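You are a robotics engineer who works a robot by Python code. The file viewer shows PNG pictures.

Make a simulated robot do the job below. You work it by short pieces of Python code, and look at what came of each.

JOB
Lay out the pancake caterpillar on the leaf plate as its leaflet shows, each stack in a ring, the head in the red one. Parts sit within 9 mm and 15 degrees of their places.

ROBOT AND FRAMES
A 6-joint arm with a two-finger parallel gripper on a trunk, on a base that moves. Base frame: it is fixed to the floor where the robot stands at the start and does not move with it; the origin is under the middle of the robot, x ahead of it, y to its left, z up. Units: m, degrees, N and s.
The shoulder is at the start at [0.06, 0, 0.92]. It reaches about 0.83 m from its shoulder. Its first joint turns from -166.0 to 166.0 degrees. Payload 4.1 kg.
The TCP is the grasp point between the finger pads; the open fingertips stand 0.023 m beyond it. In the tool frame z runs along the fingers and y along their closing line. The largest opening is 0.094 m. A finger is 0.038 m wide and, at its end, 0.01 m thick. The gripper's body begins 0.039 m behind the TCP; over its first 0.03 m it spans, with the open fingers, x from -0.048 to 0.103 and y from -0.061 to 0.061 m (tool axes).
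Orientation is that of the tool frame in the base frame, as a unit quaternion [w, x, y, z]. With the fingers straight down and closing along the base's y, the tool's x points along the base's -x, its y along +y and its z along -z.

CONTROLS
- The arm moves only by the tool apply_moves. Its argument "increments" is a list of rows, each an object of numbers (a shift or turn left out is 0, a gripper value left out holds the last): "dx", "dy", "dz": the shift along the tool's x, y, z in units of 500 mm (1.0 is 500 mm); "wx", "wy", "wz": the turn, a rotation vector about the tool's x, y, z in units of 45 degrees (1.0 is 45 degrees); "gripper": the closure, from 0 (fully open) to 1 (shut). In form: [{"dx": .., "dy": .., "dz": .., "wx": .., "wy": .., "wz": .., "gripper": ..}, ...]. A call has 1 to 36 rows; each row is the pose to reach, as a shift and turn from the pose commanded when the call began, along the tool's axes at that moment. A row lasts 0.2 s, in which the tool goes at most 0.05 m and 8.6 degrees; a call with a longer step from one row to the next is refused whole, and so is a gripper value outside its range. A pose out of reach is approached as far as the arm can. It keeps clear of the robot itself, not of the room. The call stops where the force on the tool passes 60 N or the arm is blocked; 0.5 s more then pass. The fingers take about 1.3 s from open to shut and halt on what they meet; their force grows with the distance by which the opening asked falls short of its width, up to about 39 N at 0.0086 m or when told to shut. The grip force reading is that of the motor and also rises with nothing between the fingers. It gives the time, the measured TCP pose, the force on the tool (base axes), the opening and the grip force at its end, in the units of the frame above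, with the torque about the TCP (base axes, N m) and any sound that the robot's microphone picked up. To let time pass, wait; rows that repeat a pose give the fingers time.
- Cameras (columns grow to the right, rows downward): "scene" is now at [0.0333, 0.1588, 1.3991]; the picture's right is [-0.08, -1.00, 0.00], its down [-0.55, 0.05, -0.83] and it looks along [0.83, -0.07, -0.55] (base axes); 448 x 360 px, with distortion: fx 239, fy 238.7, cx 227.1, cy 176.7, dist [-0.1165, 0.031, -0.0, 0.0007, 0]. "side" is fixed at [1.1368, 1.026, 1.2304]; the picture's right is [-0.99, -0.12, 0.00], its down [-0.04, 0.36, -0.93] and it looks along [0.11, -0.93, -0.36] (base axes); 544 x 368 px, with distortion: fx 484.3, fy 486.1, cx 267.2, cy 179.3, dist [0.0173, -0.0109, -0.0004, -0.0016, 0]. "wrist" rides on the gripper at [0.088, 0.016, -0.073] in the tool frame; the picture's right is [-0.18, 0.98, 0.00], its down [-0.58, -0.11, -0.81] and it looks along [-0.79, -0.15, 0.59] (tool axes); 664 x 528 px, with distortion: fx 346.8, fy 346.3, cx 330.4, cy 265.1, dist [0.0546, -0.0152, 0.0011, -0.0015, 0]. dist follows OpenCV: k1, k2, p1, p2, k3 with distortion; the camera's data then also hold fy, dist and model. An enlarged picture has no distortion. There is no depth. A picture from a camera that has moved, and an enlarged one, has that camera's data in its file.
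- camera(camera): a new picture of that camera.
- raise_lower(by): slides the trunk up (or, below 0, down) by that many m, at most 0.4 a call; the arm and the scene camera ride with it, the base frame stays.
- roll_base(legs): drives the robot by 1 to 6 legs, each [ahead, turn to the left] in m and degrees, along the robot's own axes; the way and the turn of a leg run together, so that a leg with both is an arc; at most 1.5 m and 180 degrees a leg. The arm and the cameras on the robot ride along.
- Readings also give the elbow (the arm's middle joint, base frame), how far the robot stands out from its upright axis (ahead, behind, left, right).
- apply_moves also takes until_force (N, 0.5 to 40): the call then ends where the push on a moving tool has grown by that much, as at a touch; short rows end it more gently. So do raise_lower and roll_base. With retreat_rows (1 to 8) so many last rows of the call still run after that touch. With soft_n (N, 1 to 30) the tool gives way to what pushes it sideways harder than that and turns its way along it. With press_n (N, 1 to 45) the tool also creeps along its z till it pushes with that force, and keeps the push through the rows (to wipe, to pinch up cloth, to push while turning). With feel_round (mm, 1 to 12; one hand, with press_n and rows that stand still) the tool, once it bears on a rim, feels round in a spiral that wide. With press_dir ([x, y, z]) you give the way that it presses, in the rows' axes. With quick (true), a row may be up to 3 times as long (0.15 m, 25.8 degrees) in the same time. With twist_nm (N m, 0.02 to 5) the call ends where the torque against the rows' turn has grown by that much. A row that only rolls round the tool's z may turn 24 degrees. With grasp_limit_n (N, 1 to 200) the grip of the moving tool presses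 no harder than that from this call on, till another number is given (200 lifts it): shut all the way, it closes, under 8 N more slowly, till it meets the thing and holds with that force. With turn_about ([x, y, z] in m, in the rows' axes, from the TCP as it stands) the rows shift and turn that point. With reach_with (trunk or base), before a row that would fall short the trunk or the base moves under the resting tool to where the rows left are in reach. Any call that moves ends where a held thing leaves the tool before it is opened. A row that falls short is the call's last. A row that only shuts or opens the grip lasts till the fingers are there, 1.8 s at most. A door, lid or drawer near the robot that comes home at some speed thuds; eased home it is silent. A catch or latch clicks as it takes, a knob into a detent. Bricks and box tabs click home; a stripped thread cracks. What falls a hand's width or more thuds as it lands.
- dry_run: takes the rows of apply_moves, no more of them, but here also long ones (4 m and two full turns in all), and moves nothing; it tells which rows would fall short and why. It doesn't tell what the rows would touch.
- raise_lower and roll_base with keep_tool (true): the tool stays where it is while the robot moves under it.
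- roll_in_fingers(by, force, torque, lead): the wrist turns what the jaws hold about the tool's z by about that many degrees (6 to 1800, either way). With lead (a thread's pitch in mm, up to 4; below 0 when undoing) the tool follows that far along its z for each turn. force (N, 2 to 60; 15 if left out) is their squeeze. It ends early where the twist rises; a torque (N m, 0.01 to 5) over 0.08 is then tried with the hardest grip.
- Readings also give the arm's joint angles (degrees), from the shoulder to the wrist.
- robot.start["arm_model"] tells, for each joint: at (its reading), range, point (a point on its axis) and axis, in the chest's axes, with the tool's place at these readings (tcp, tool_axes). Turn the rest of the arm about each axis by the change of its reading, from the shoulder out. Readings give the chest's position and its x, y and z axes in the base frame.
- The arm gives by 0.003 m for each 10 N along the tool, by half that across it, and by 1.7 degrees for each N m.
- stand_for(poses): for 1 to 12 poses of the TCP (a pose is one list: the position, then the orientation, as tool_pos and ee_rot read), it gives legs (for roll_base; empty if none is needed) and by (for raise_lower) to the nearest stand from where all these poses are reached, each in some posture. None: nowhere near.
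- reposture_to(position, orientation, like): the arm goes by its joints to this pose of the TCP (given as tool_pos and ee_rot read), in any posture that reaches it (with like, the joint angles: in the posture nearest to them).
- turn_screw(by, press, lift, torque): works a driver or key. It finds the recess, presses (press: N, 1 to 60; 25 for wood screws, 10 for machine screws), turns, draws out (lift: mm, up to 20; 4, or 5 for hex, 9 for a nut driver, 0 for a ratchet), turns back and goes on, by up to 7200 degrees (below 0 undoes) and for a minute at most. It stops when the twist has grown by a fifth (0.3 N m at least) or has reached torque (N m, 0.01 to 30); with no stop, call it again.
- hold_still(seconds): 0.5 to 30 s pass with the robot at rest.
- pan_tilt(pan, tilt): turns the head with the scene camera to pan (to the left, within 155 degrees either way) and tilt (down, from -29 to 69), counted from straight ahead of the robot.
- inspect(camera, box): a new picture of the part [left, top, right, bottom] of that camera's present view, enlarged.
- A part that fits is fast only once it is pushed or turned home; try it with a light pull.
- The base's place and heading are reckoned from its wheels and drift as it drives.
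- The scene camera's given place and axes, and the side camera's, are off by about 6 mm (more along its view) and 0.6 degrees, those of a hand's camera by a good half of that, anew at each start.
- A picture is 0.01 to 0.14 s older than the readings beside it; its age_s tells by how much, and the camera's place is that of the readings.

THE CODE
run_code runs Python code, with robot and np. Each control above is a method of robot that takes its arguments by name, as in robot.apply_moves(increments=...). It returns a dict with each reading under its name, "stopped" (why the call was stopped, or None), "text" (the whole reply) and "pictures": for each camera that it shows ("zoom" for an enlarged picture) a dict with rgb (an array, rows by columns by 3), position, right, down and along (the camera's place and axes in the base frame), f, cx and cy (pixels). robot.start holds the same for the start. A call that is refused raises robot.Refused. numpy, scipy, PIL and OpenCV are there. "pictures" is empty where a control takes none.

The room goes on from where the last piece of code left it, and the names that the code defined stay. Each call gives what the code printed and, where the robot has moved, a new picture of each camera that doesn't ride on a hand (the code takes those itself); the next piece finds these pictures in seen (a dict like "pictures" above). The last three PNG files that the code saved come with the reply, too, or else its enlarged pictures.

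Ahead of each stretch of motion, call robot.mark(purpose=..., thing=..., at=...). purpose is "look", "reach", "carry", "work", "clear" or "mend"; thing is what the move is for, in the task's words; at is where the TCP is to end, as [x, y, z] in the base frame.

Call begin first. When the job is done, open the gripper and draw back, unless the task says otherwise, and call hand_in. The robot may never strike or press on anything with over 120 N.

Request:
begin()

```text
The code runs in /workdir/runs/start0.
time: 0.0
tool_pos: [0.3189, 0.2893, 1.011]
ee_rot: [-0.001, 0.0, 1.0, 0.0]
wrist_force: [-1.2, -0.2, 0.1]
moment: [0.01, 0.0, 0.02]
finger_gap: 0.0938
grasp_force: 0.0
joint angles: [-48.1, 2.8, 0.0, 100.5, 0.0, 76.7, 48.1]
elbow: [0.0948, 0.0391, 1.2305]
trunk travel left (down, up): [-0.35, 0.24]
robot x, y, heading: [0.002, 0.0002, 0.2]
stands out: [0.371, 0.255, 0.35, 0.268]
chest position: [-0.0004, 0.0007, 0.9203]
chest axes: [[1.0, 0.0, 0.0], [0.0, 1.0, -0.0001], [0.0, 0.0001, 1.0]]
head pan, tilt: [-4.8, 33.6]
at 0 s; pictures: scene, side
```

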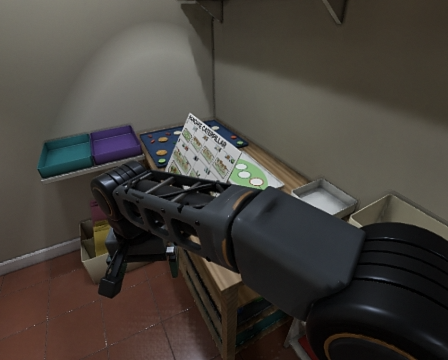

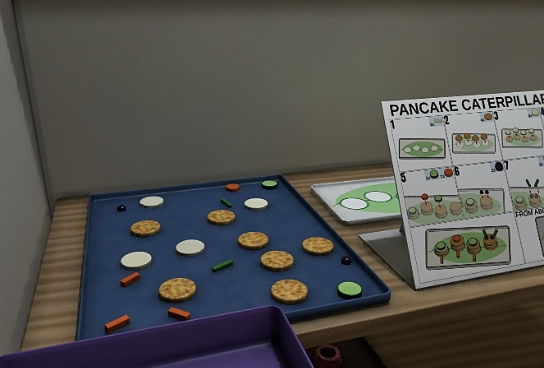

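```python
import os
print(os.getcwd())
print({k:v for k,v in robot.start.items() if k not in ('pictures','text')})
for k,p in robot.start['pictures'].items():
    print(k,{a:b for a,b in p.items() if a!='rgb'})
from PIL import Image
def save(p,name):
    Image.fromarray(p['rgb']).save(name)
r=robot.inspect(camera='side',box=[375,85,544,295])
print(r['text'])
save(r['pictures']['zoom'],'z1.png')
r=robot.inspect(camera='scene',box=[160,105,260,190])
print(r['text'])
save(r['pictures']['zoom'],'z2.png')
r=robot.camera(camera='wrist')
print(r['text'])
save(r['pictures']['wrist'],'w0.png')
```

```text
/workdir/runs/start0
{'stopped': None, 'time': 0.0, 'tool_pos': [0.3189, 0.2893, 1.011], 'ee_rot': [-0.001, 0.0, 1.0, 0.0], 'wrist_force': [-1.2, -0.2, 0.1], 'moment': [0.01, 0.0, 0.02], 'finger_gap': 0.0938, 'grasp_force': 0.0, 'joint angles': [-48.1, 2.8, 0.0, 100.5, 0.0, 76.7, 48.1], 'elbow': [0.0948, 0.0391, 1.2305], 'trunk travel left (down, up)': [-0.35, 0.24], 'robot x, y, heading': [0.002, 0.0002, 0.2], 'stands out': [0.371, 0.255, 0.35, 0.268], 'chest position': [-0.0004, 0.0007, 0.9203], 'chest axes': [[1.0, 0.0, 0.0], [0.0, 1.0, -0.0001], [0.0, 0.0001, 1.0]], 'head pan, tilt': [-4.8, 33.6], 'arm_model': {'at': [-48.1, 2.8, 0.0, 100.53, 0.0, 76.67, 48.1], 'range': [[-164.0, 164.0], [-84.0, 118.0], [0.0, 0.0], [2.0, 147.0], [-164.0, 164.0], [-115.0, 115.0], [-172.0, 172.0]], 'point': [[0.06, -0.0001, -0.1608], [0.06, -0.0001, 0.0001], [0.0631, 0.0033, 0.0936], [0.0944, 0.0381, 0.3101], [0.17, 0.1224, 0.3205], [0.3189, 0.2883, 0.2677], [0.3189, 0.2883, 0.1977]], 'axis': [[0.0, 0.0001, -1.0], [-0.7443, 0.6678, 0.0001], [0.0, 0.0, 0.0], [-0.7443, 0.6678, 0.0001], [0.6499, 0.7243, -0.2305], [-0.7443, 0.6678, 0.0001], [0.0, 0.0001, -1.0]], 'slides': [False, False, False, False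, False, False, False], 'tcp': [0.3189, 0.2883, 0.0907], 'tool_axes': [[-1.0, 0.0, 0.0], [0.0, 1.0, 0.0001], [0.0, 0.0001, -1.0]]}}
scene {'position': array([0.0333, 0.1588, 1.3991]), 'right': array([-8.350e-02, -9.965e-01,  1.000e-04]), 'down': array([-0.5521,  0.0462, -0.8325]), 'along': array([ 0.8296, -0.0696, -0.554 ]), 'f': 239.0, 'cx': 227.1, 'cy': 176.7, 'fy': 238.7, 'dist': array([-0.1165,  0.031 , -0.    ,  0.0007,  0.    ]), 'model': 'radial', 'age_s': 0.14}
wrist {'position': array([0.2311, 0.3051, 1.0836]), 'right': array([1.838e-01, 9.830e-01, 2.000e-04]), 'down': array([ 0.5824, -0.109 ,  0.8056]), 'along': array([ 0.792 , -0.148 , -0.5924]), 'f': 346.8, 'cx': 330.4, 'cy': 265.1, 'fy': 346.3, 'dist': array([ 0.0546, -0.0152,  0.0011, -0.0015,  0.    ]), 'model': 'radial', 'age_s': 0.111}
side {'position': array([1.1368, 1.026 , 1.2304]), 'right': array([-0.9926, -0.1216,  0.    ]), 'down': array([-0.044 ,  0.3595, -0.9321]), 'along': array([ 0.1133, -0.9252, -0.3621]), 'f': 484.3, 'cx': 267.2, 'cy': 179.3, 'fy': 486.1, 'dist': array([ 0.0173, -0.0109, -0.0004, -0.0016,  0.    ]), 'model': 'radial', 'age_s': 0.111}
1.78 times; it has an f, cx and cy of its own
4.13 times; it has an f, cx and cy of its own
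taken
at 0 s; pictures: z1.png, z2.png, w0.png
```

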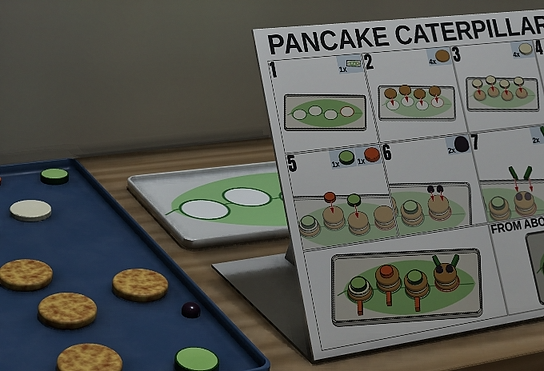

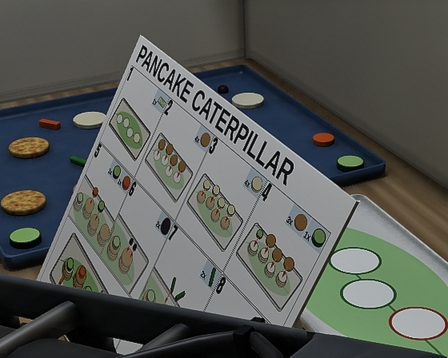

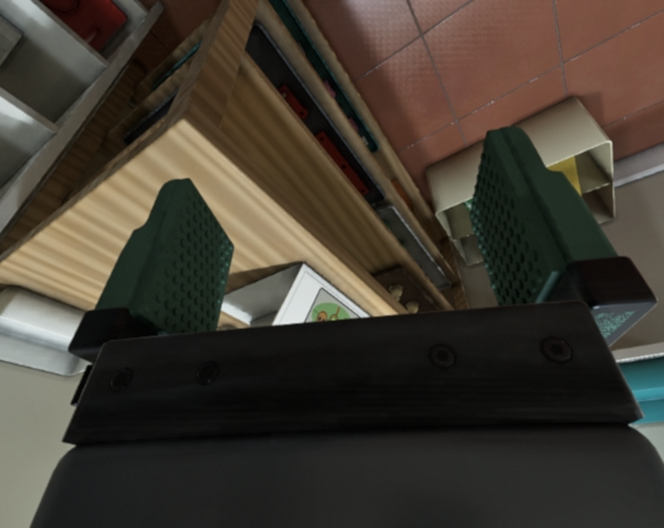

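```python
import cv2
def up(p,name,s=2):
    im=Image.fromarray(p['rgb']); im=im.resize((im.width*s,im.height*s),Image.LANCZOS); im.save(name)
r=robot.camera(camera='scene'); up(r['pictures']['scene'],'a.png',3)
r=robot.inspect(camera='side',box=[385,105,475,190]); print(r['text']); up(r['pictures']['zoom'],'b.png')
r=robot.inspect(camera='side',box=[455,100,544,190]); print(r['text']); up(r['pictures']['zoom'],'c.png')
```

```text
4.38 times; it has an f, cx and cy of its own
4.14 times; it has an f, cx and cy of its own
at 0 s; pictures: a.png, b.png, c.png
```

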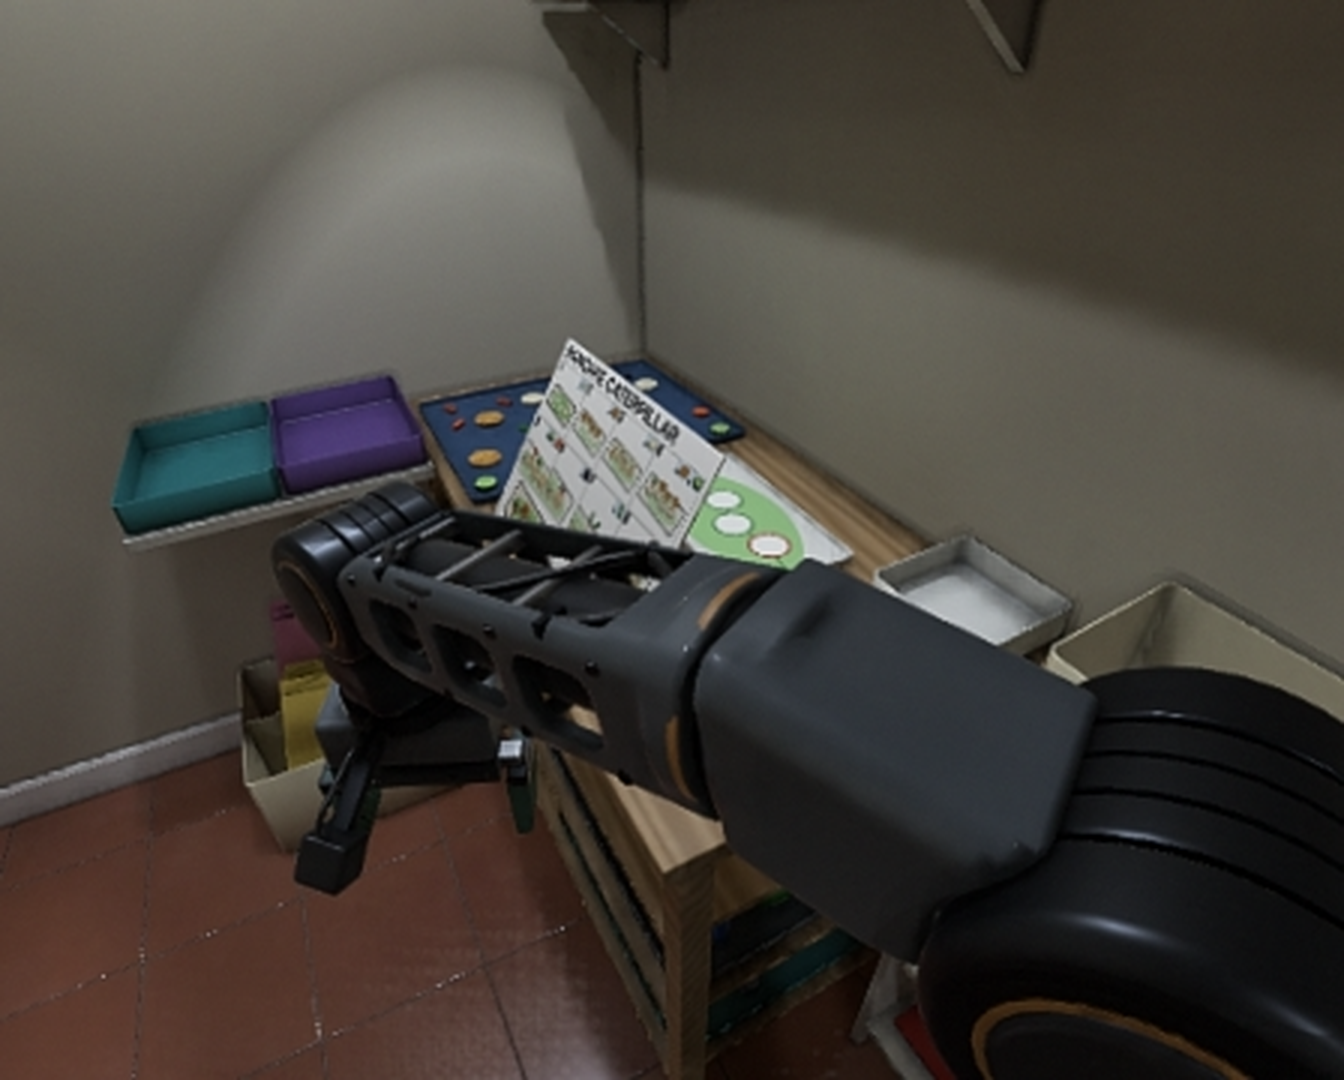

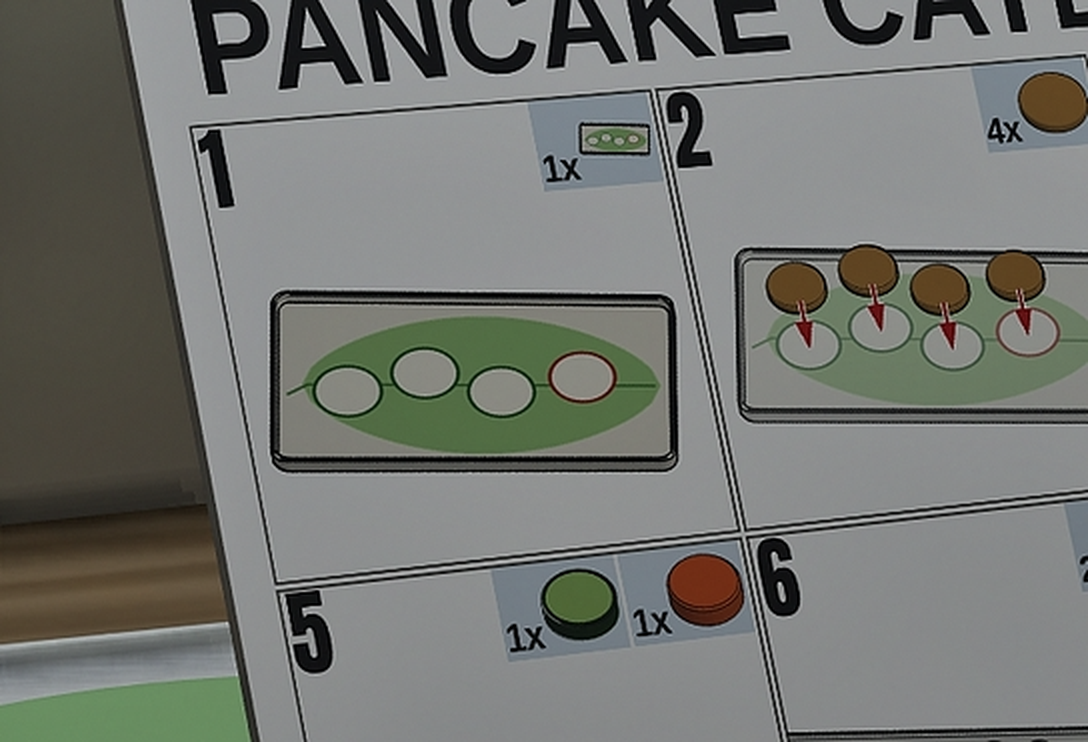

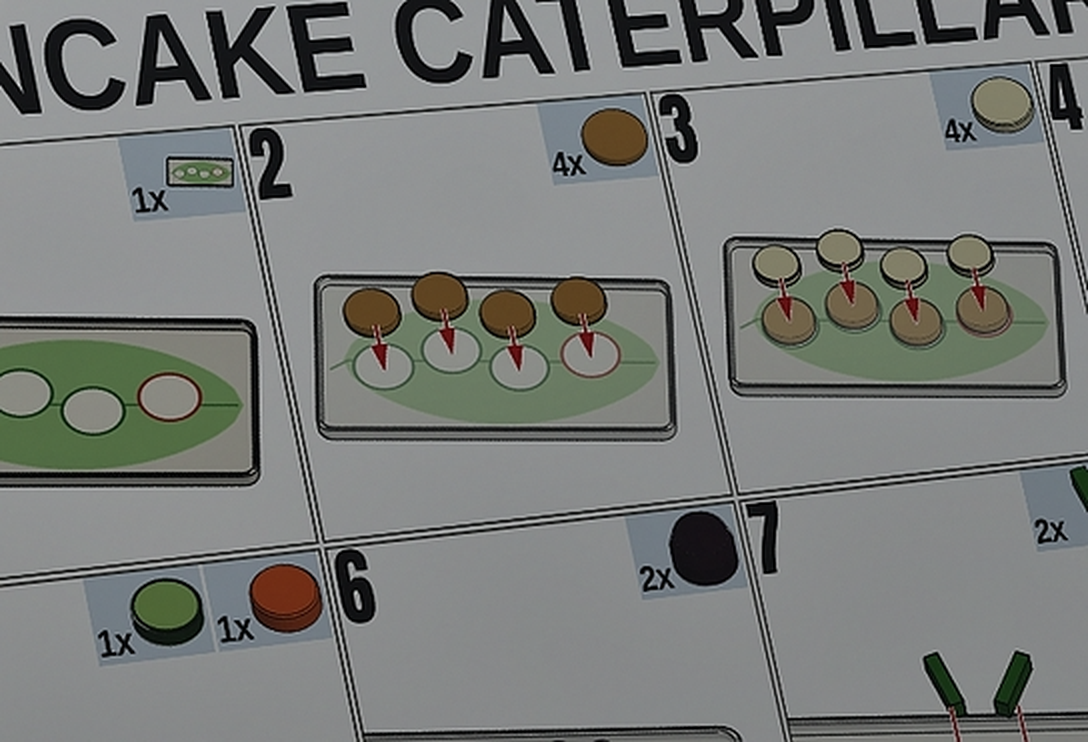

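```python
r=robot.inspect(camera='side',box=[395,160,485,230]); print(r['text']); up(r['pictures']['zoom'],'a.png')
r=robot.inspect(camera='side',box=[455,155,544,225]); print(r['text']); up(r['pictures']['zoom'],'b.png')
r=robot.inspect(camera='side',box=[420,215,520,280]); print(r['text']); up(r['pictures']['zoom'],'c.png')
```

```text
5.32 times; it has an f, cx and cy of its own
5.33 times; it has an f, cx and cy of its own
5.46 times; it has an f, cx and cy of its own
at 0 s; pictures: a.png, b.png, c.png
```

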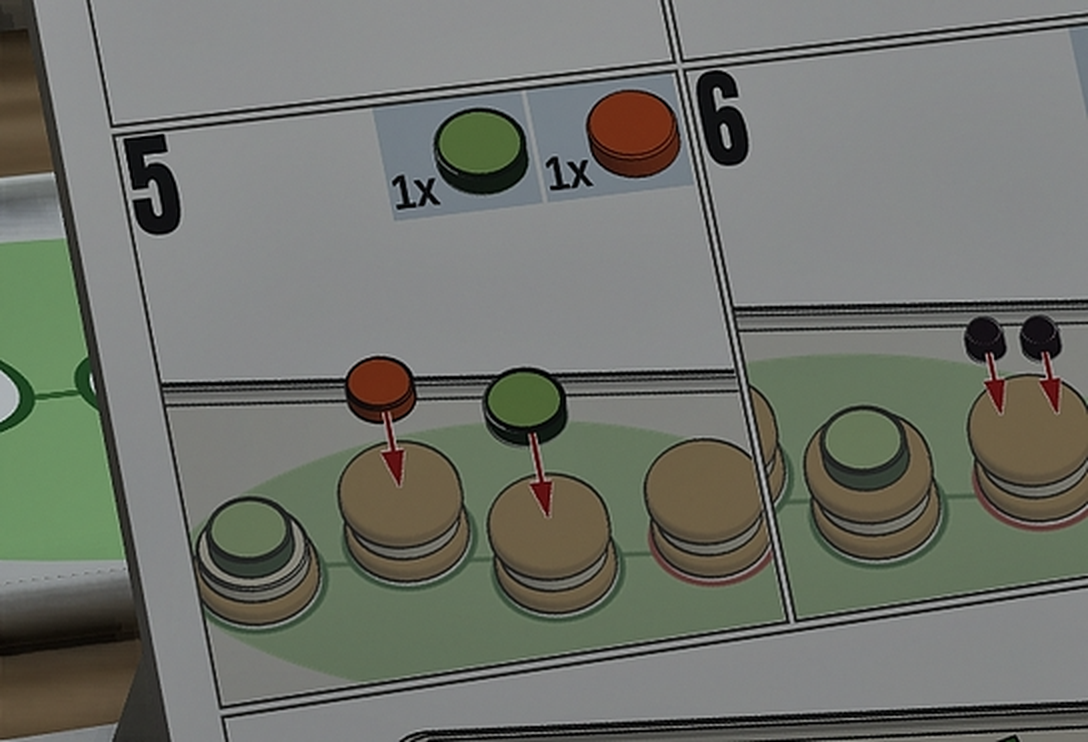

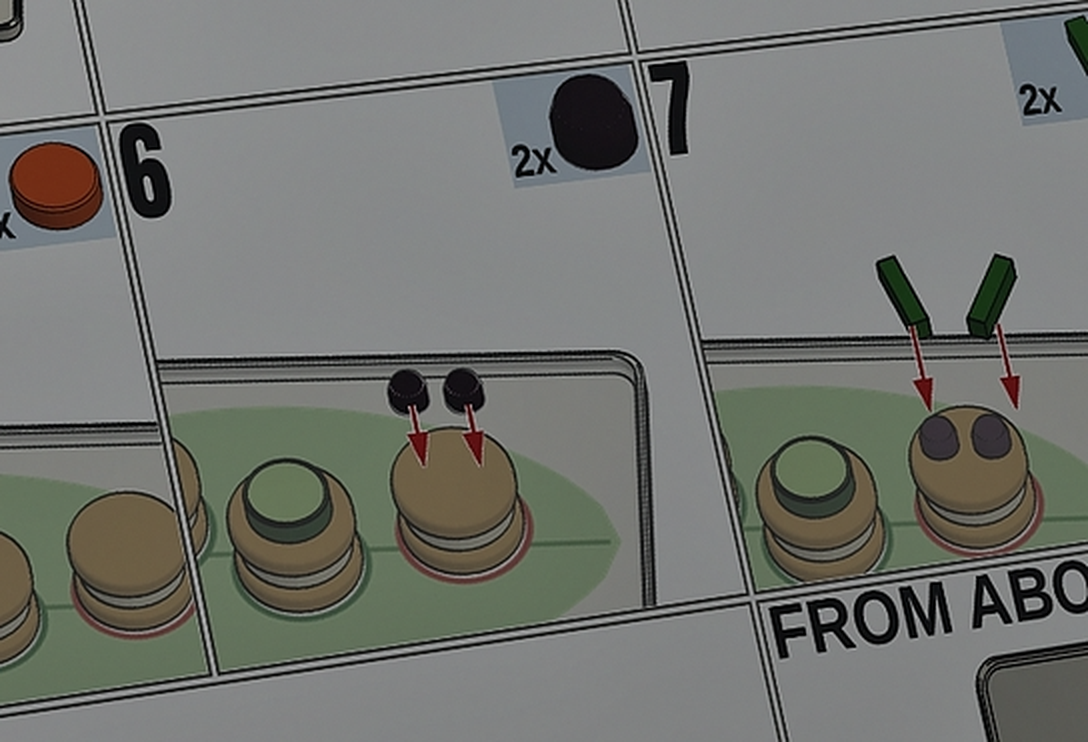

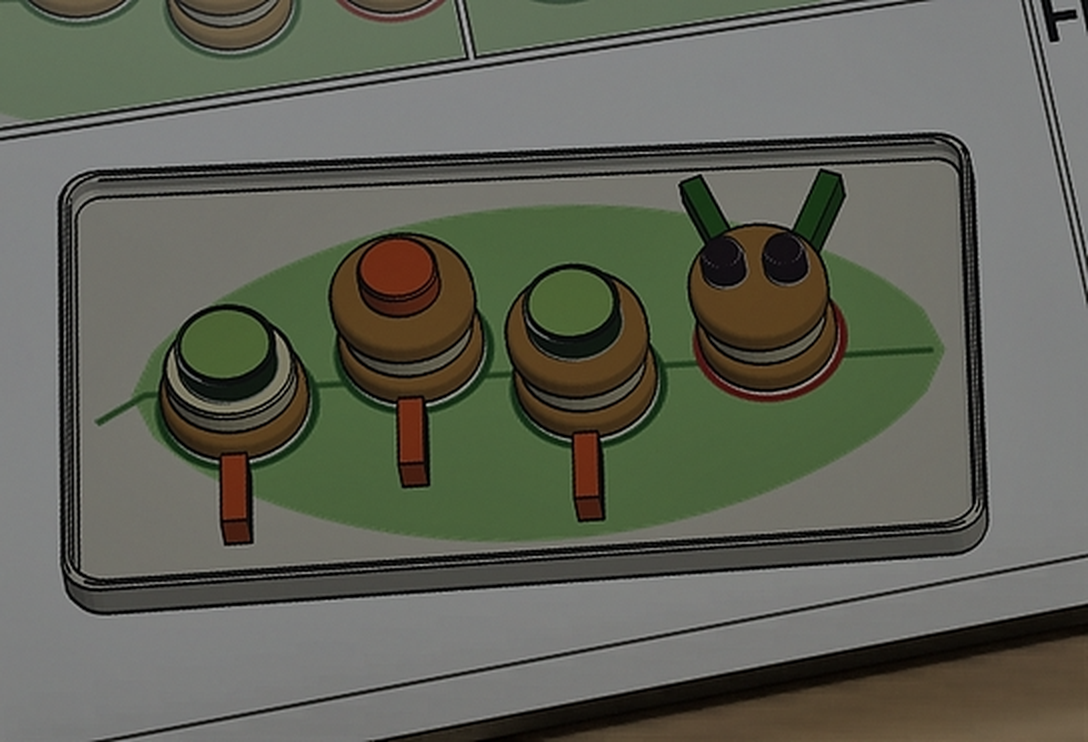

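```python
r=robot.inspect(camera='scene',box=[190,135,250,190]); print(r['text']); up(r['pictures']['zoom'],'a.png',3)
r=robot.inspect(camera='side',box=[70,165,250,340]); print(r['text']); up(r['pictures']['zoom'],'b.png')
r=robot.inspect(camera='side',box=[210,165,400,320]); print(r['text']); up(r['pictures']['zoom'],'c.png')
```

```text
6.46 times; it has an f, cx and cy of its own
2.13 times; it has an f, cx and cy of its own
2.41 times; it has an f, cx and cy of its own
at 0 s; pictures: a.png, b.png, c.png
```

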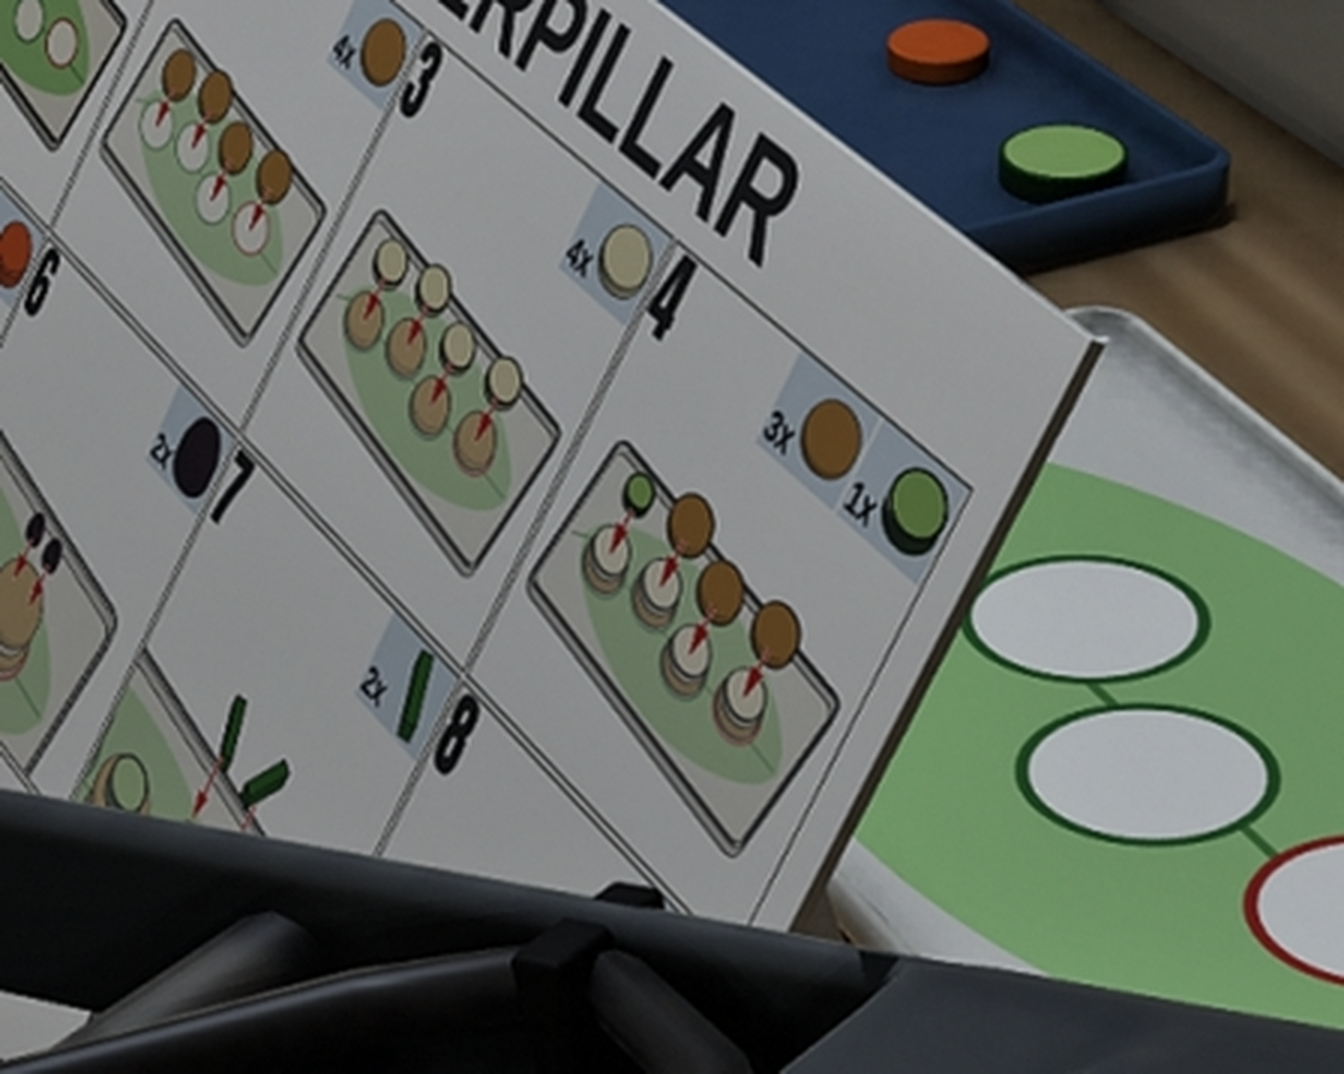

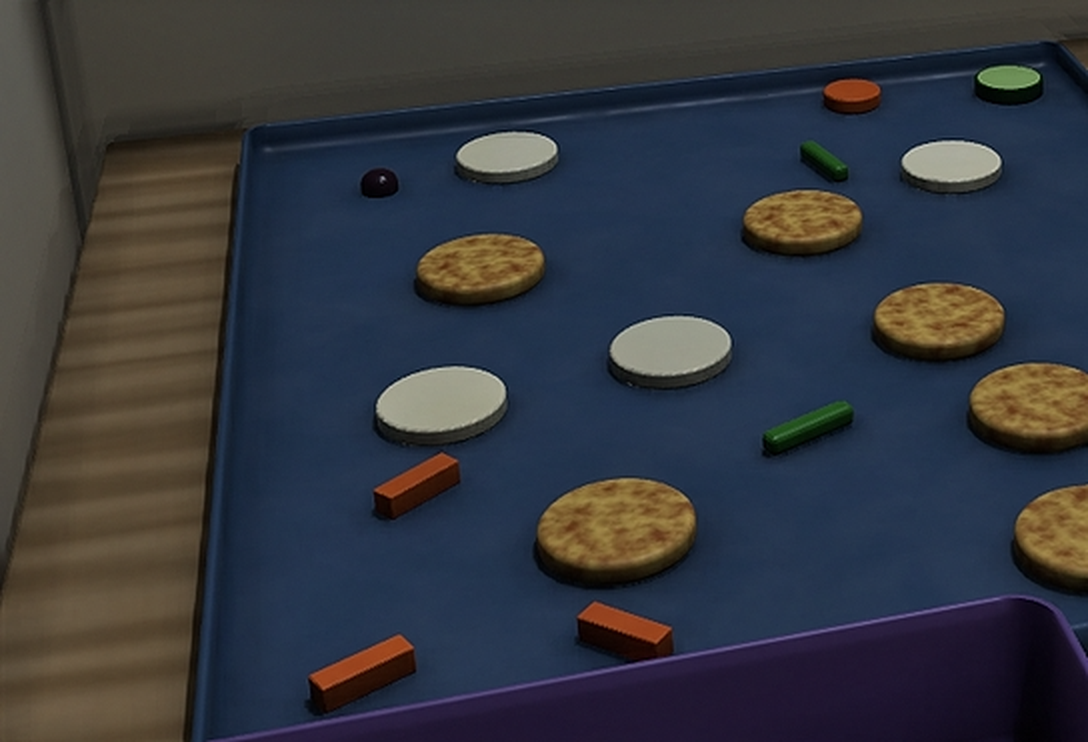

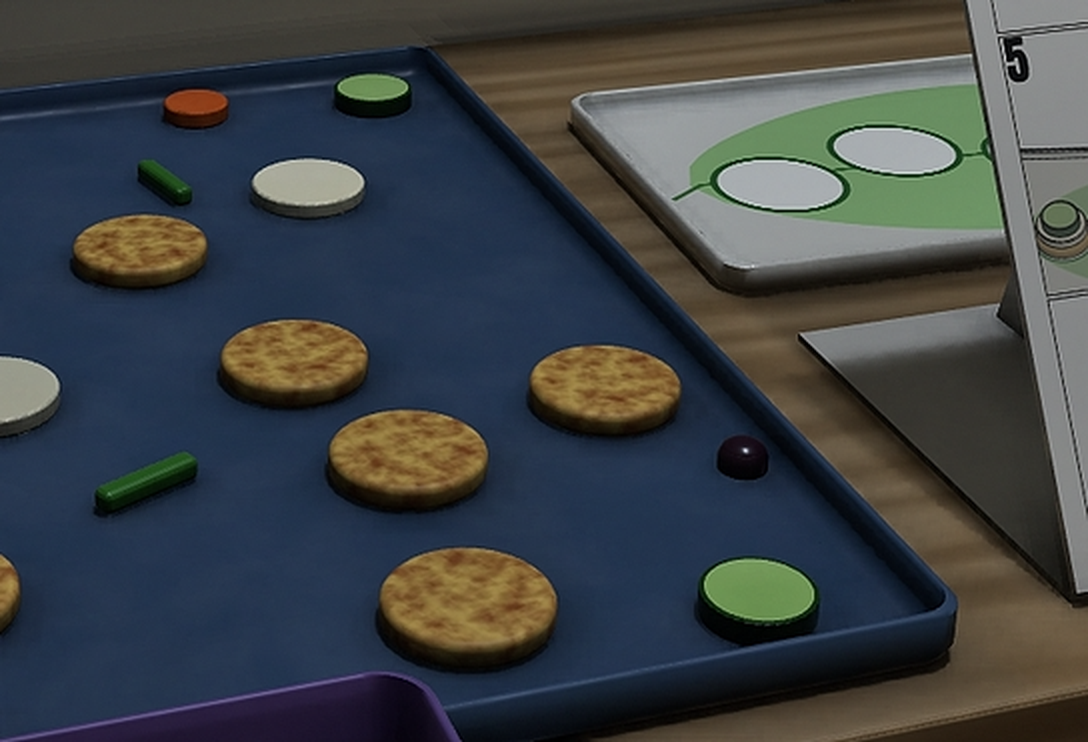

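```python
from scipy.spatial.transform import Rotation as Rot
def ray(p,u,v):
    f=p['f']; fy=p.get('fy',f)
    if 'dist' in p and p['dist'] is not None and np.any(np.array(p['dist'])!=0):
        K=np.array([[f,0,p['cx']],[0,fy,p['cy']],[0,0,1]],float)
        xy=cv2.undistortPointsIter(np.array([[[u,v]]],float),K,np.array(p['dist'],float),None,None,(cv2.TERM_CRITERIA_COUNT|cv2.TERM_CRITERIA_EPS,50,1e-9))[0,0]
    else:
        xy=np.array([(u-p['cx'])/f,(v-p['cy'])/fy])
    d=xy[0]*np.array(p['right'])+xy[1]*np.array(p['down'])+np.array(p['along'])
    return np.array(p['position'],float), d/np.linalg.norm(d)
def onz(p,u,v,z):
    o,d=ray(p,u,v); return o+d*(z-o[2])/d[2]
def proj(p,X):
    X=np.atleast_2d(X)-np.array(p['position'])
    c=np.stack([X@p['right'],X@p['down'],X@p['along']],1)
    f=p['f']; fy=p.get('fy',f)
    x=c[:,0]/c[:,2]; y=c[:,1]/c[:,2]
    if 'dist' in p and p['dist'] is not None:
        k1,k2,p1,p2,k3=p['dist']; r2=x*x+y*y; g=1+k1*r2+k2*r2**2+k3*r2**3
        x,y=x*g+2*p1*x*y+p2*(r2+2*x*x), y*g+p1*(r2+2*y*y)+2*p2*x*y
    return np.stack([f*x+p['cx'],fy*y+p['cy']],1)
def tri(obs):
    A=np.zeros((3,3)); b=np.zeros(3); R=[]
    for p,u,v in obs:
        o,d=ray(p,u,v); M=np.eye(3)-np.outer(d,d); A+=M; b+=M@o; R.append((o,M))
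    X=np.linalg.solve(A,b)
    return X,[np.linalg.norm(M@(X-o)) for o,M in R]
np.set_printoptions(precision=4,suppress=True)
S0=robot.camera(camera='scene')['pictures']['scene']; D0=robot.camera(camera='side')['pictures']['side']
for n,a,b in [('carrot',(702/3,410/3),(233,186)),('cuc far',(720/3,427/3),(269.5,183.5)),('cuc near',(485/3,481/3),(349.5,288)),('leaflet TL',(570/3,338/3),(381.5,101)),('ring2',(723/3,498/3),(378,196.5)),('pan',(485/3,456/3),(289,289))]:
    print(n,tri([(S0,*a),(D0,*b)]))
zz=robot.inspect(camera='scene',box=[130,100,300,200])['pictures']['zoom']
print({a:b for a,b in zz.items() if a!='rgb'}, zz['rgb'].shape)
up(zz,'a.png',3)
up(D0,'b.png',3)
```

```text
carrot (array([1.3408, 0.0078, 0.8113]), [np.float64(0.0003512570053043667), np.float64(0.000351257005304391)])
cuc far (array([ 1.2591, -0.0176,  0.8115]), [np.float64(0.00017980020893406293), np.float64(0.0001798002089345813)])
cuc near (array([1.0881, 0.3974, 0.8137]), [np.float64(0.002344406634283454), np.float64(0.002344406634283353)])
leaflet TL (array([1.0476, 0.2347, 1.0642]), [np.float64(0.00037922338446376295), np.float64(0.0003792233844632597)])
ring2 (array([1.0122, 0.0095, 0.8035]), [np.float64(0.00024103006437895504), np.float64(0.0002410300643791932)])
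pan (array([1.1783, 0.4108, 0.8138]), [np.float64(0.002041856475181128), np.float64(0.002041856475181188)])
{'position': array([0.0333, 0.1588, 1.3991]), 'right': array([-0.0835, -0.9965,  0.0001]), 'down': array([-0.5521,  0.0462, -0.8325]), 'along': array([ 0.8296, -0.0696, -0.554 ]), 'f': 612.5, 'cx': 256.9, 'cy': 250.1, 'age_s': 0.14} (358, 448, 3)
at 0 s; pictures: a.png, b.png
```

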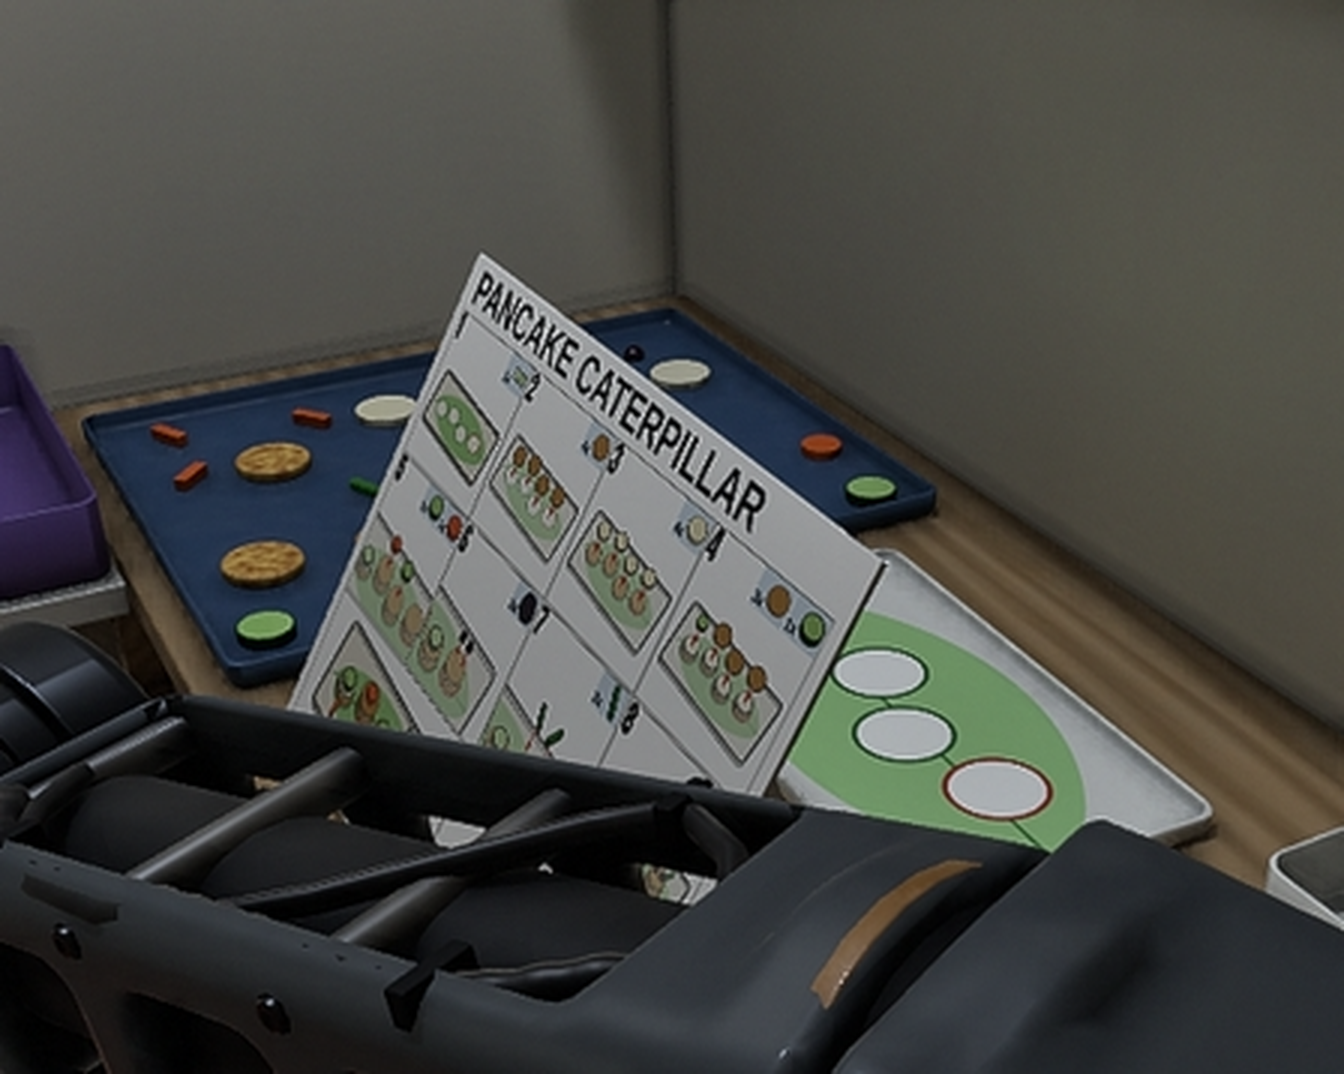

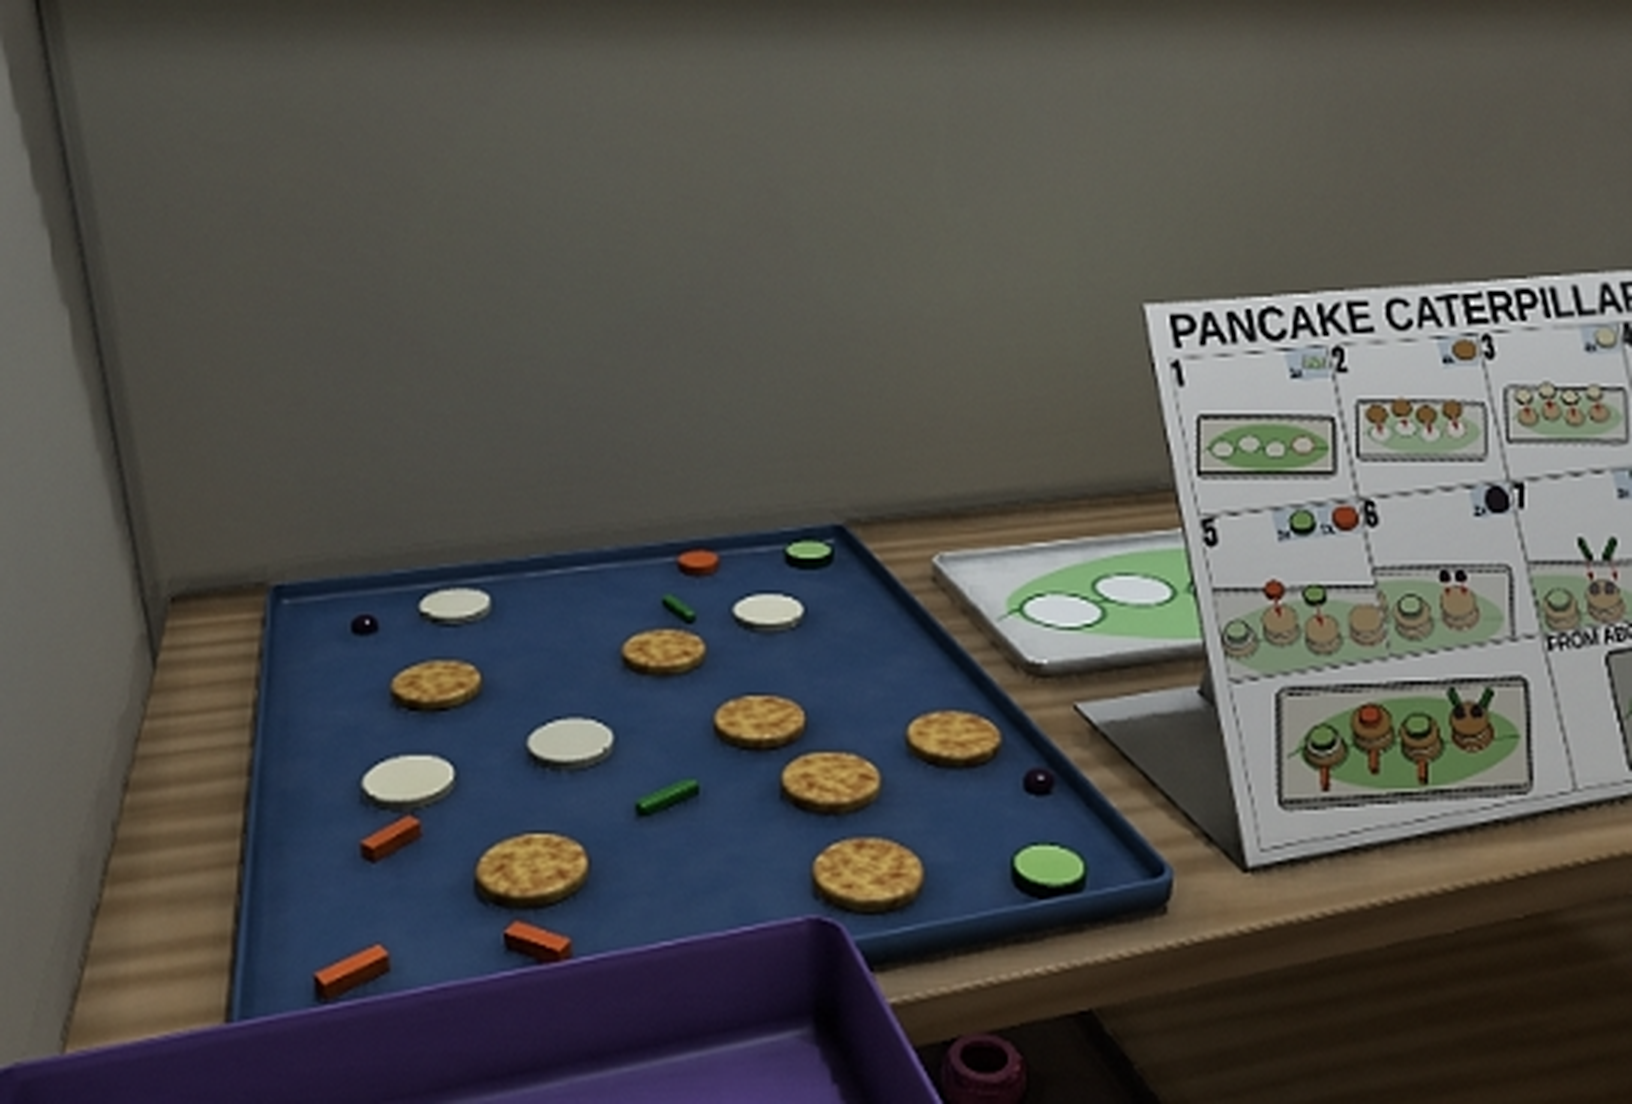

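```python
def ortho(p,z,x0,x1,y0,y1,res=0.002,grid=0.1):
    # image: up = +x, left = +y
    xs=np.arange(x1,x0,-res); ys=np.arange(y1,y0,-res)
    X,Y=np.meshgrid(xs,ys,indexing='ij')
    P=np.stack([X.ravel(),Y.ravel(),np.full(X.size,z)],1)
    uv=proj(p,P); dep=(P-p['position'])@p['along']
    c=P-p['position']; rr=np.hypot(c@p['right'],c@p['down'])/np.maximum(dep,1e-6)
    uv[(dep<=0)|(rr>1.7)]=-100
    im=cv2.remap(p['rgb'],uv[:,0].reshape(X.shape).astype(np.float32),uv[:,1].reshape(X.shape).astype(np.float32),cv2.INTER_CUBIC)
    im=np.ascontiguousarray(im)
    if grid:
        for gx in np.arange(np.ceil(x0/grid)*grid,x1,grid):
            i=int(round((x1-gx)/res)); cv2.line(im,(0,i),(im.shape[1],i),(255,255,0),1); cv2.putText(im,'%.2f'%gx,(0,i-2),0,0.4,(255,255,255))
        for gy in np.arange(np.ceil(y0/grid)*grid,y1,grid):
            j=int(round((y1-gy)/res)); cv2.line(im,(j,0),(j,im.shape[0]),(255,255,0),1); cv2.putText(im,'%.2f'%gy,(j+2,10),0,0.4,(255,255,255))
    return im
Image.fromarray(ortho(S0,0.8,0,1.9,-0.7,1.3)).save('a.png')
Image.fromarray(ortho(D0,0.8,0,1.9,-0.7,1.3)).save('b.png')
Image.fromarray(ortho(S0,0.0,0,2.0,-0.7,1.6)).save('c.png')
print('purple corner',tri([(S0,425/3,435/3),(D0,825/3,920/3)]))
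print('leaflet TR', onz(S0,727/3,455/3,1.064))
print('leaflet BL', onz(D0,1248/3,868/3,0.8), 'foot', onz(D0,1075/3,707/3,0.8))
```

```text
purple corner (array([1.1889, 0.5123, 0.8548]), [np.float64(0.0016979268899037065), np.float64(0.0016979268899036336)])
leaflet TR [0.667  0.0596 1.064 ]
leaflet BL [0.9854 0.364  0.8   ] foot [1.0648 0.1963 0.8   ]
at 0 s; pictures: a.png, b.png, c.png
```

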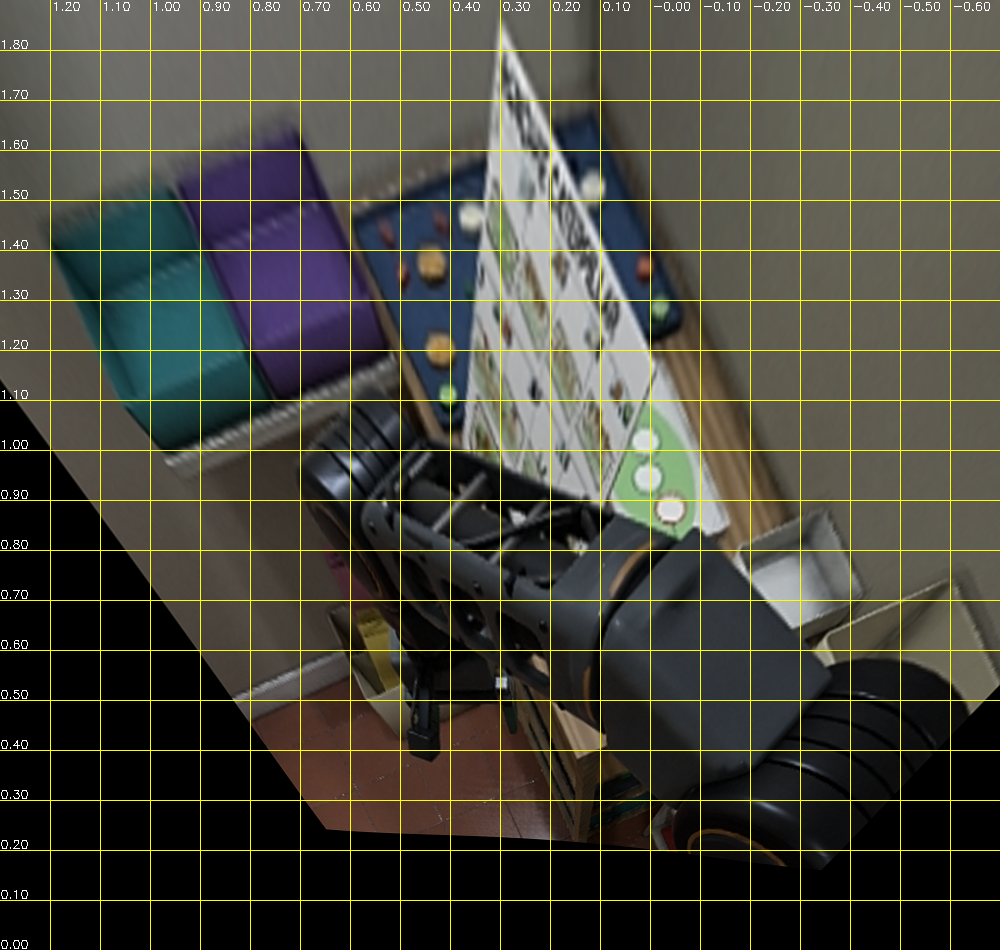

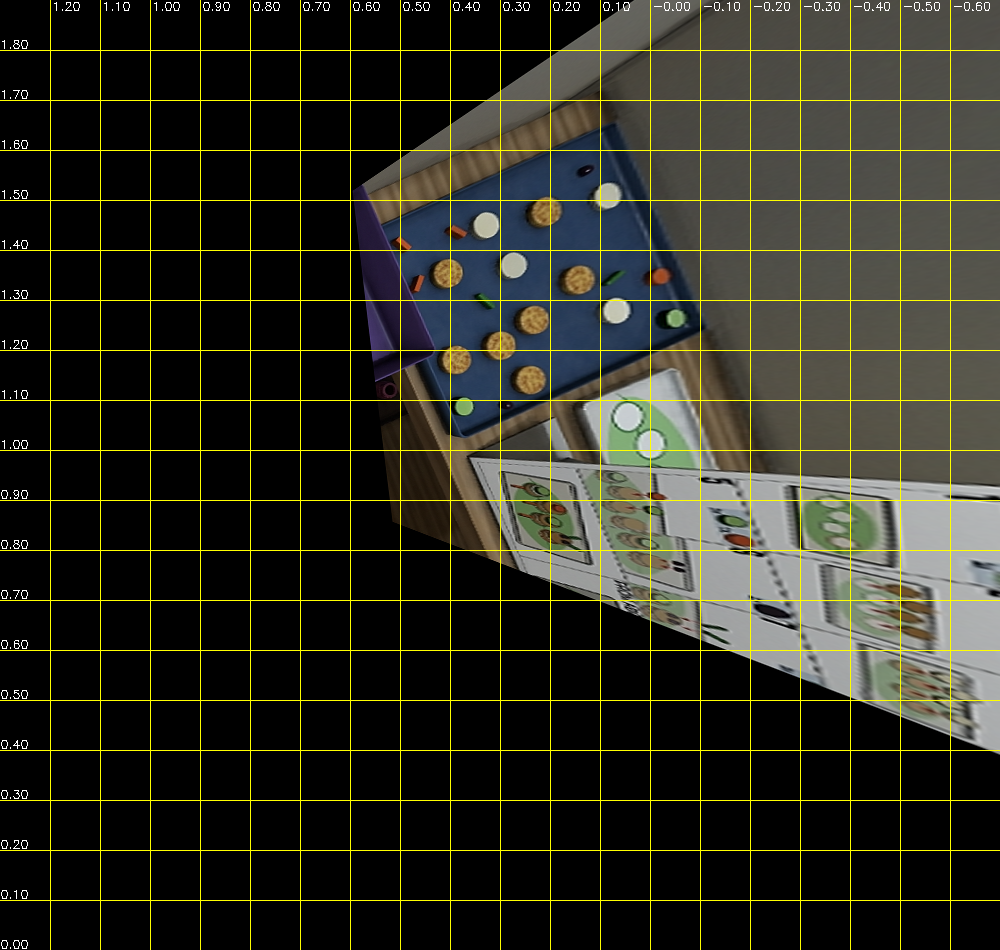

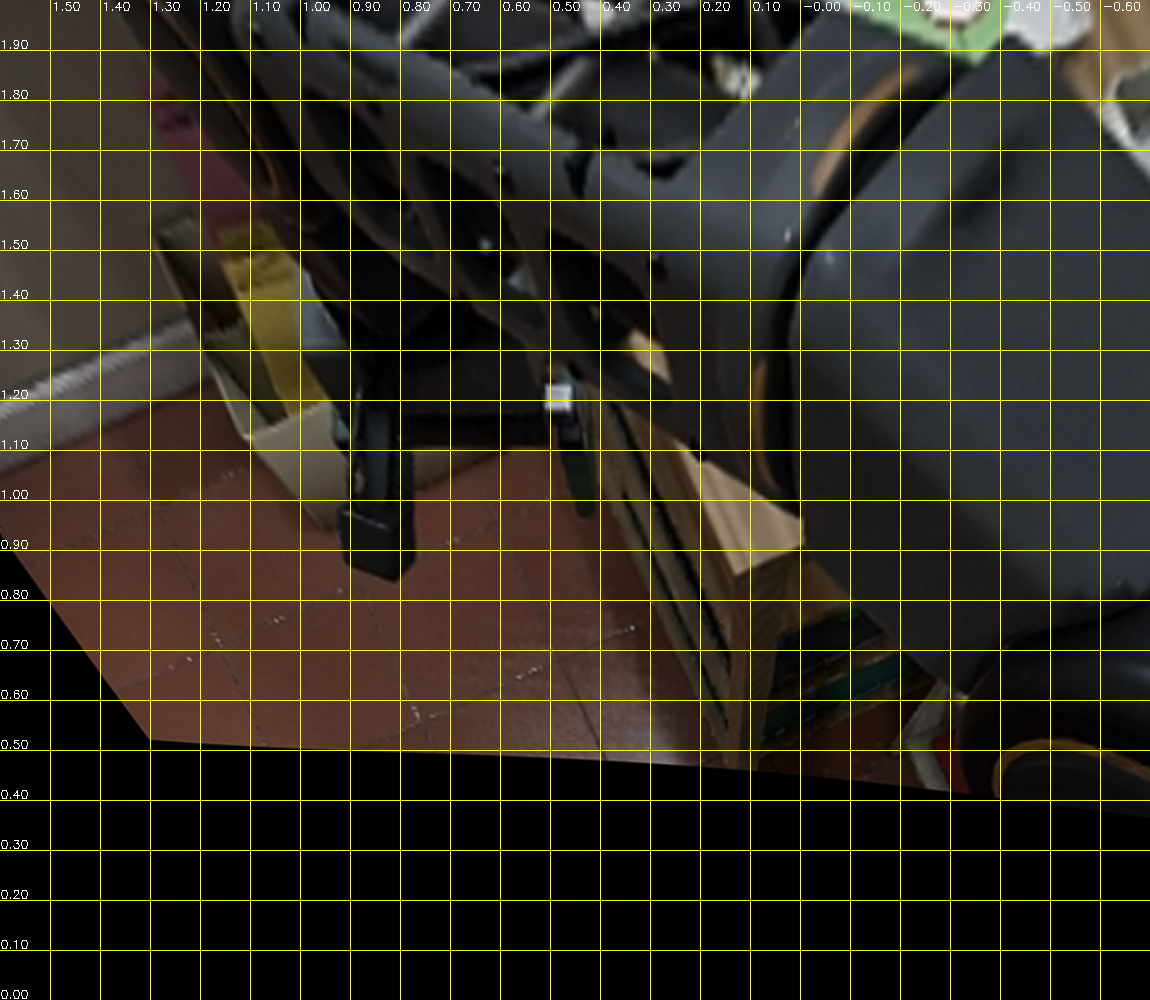

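```python
def Rdown(yaw,tilt=0,tdir=None):
    # yaw: heading of -x_tool (deg); tilt: fingers lean outward toward heading tdir
    R=Rot.from_euler('z',yaw,degrees=True).as_matrix()@np.array([[-1,0,0],[0,1,0],[0,0,-1.]])
    if tilt:
        a=np.radians(yaw if tdir is None else tdir); ax=np.array([np.sin(a),-np.cos(a),0])
        R=Rot.from_rotvec(ax*np.radians(tilt)).as_matrix()@R
    return R
def q_of(R):
    q=Rot.from_matrix(R).as_quat(); return [float(q[3]),float(q[0]),float(q[1]),float(q[2])]
def R_of(q): return Rot.from_quat([q[1],q[2],q[3],q[0]]).as_matrix()
print(Rdown(0,30))
for n,P in [('grape far',[1.55,0.15,0.825]),('banana far',[1.5,0.1,0.825]),('cuc far',[1.26,-0.018,0.825]),('ring1',[1.065,0.045,0.825]),('ring4',[0.88,-0.04,0.825]),('stick',[1.41,0.495,0.825])]:
    for t in (0,30):
        try:
            r=robot.stand_for(poses=[P+q_of(Rdown(-50,t))]); print(n,t,r['text'])
        except Exception as e: print(n,t,e)
zz=robot.inspect(camera='scene',box=[60,190,330,360])['pictures']['zoom']; up(zz,'a.png',3)
zz=robot.inspect(camera='side',box=[250,280,544,368])['pictures']['zoom']; 
Image.fromarray(np.clip(zz['rgb']*2.5,0,255).astype(np.uint8)).resize((1088,2*zz['rgb'].shape[0])).save('b.png')
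```

```text
[[-0.866  0.     0.5  ]
 [ 0.     1.     0.   ]
 [-0.5    0.    -0.866]]
grape far 0 legs: None
by: None
grape far 30 legs: None
by: None
banana far 0 legs: None
by: None
banana far 30 legs: None
by: None
cuc far 0 legs: None
by: None
cuc far 30 legs: None
by: None
ring1 0 legs: None
by: None
ring1 30 legs: [[0.0, 41.6], [0.9031, 0.0], [0.0, -101.6]]
by: 0.0
ring4 0 legs: None
by: None
ring4 30 legs: [[0.0, 45.0], [0.7425, 0.0], [0.0, -105.0]]
by: 0.0
stick 0 legs: None
by: None
stick 30 legs: [[0.0, 38.7], [0.9605, 0.0], [0.0, -8.7]]
by: 0.0
at 0 s; pictures: scene, side, a.png, b.png
```

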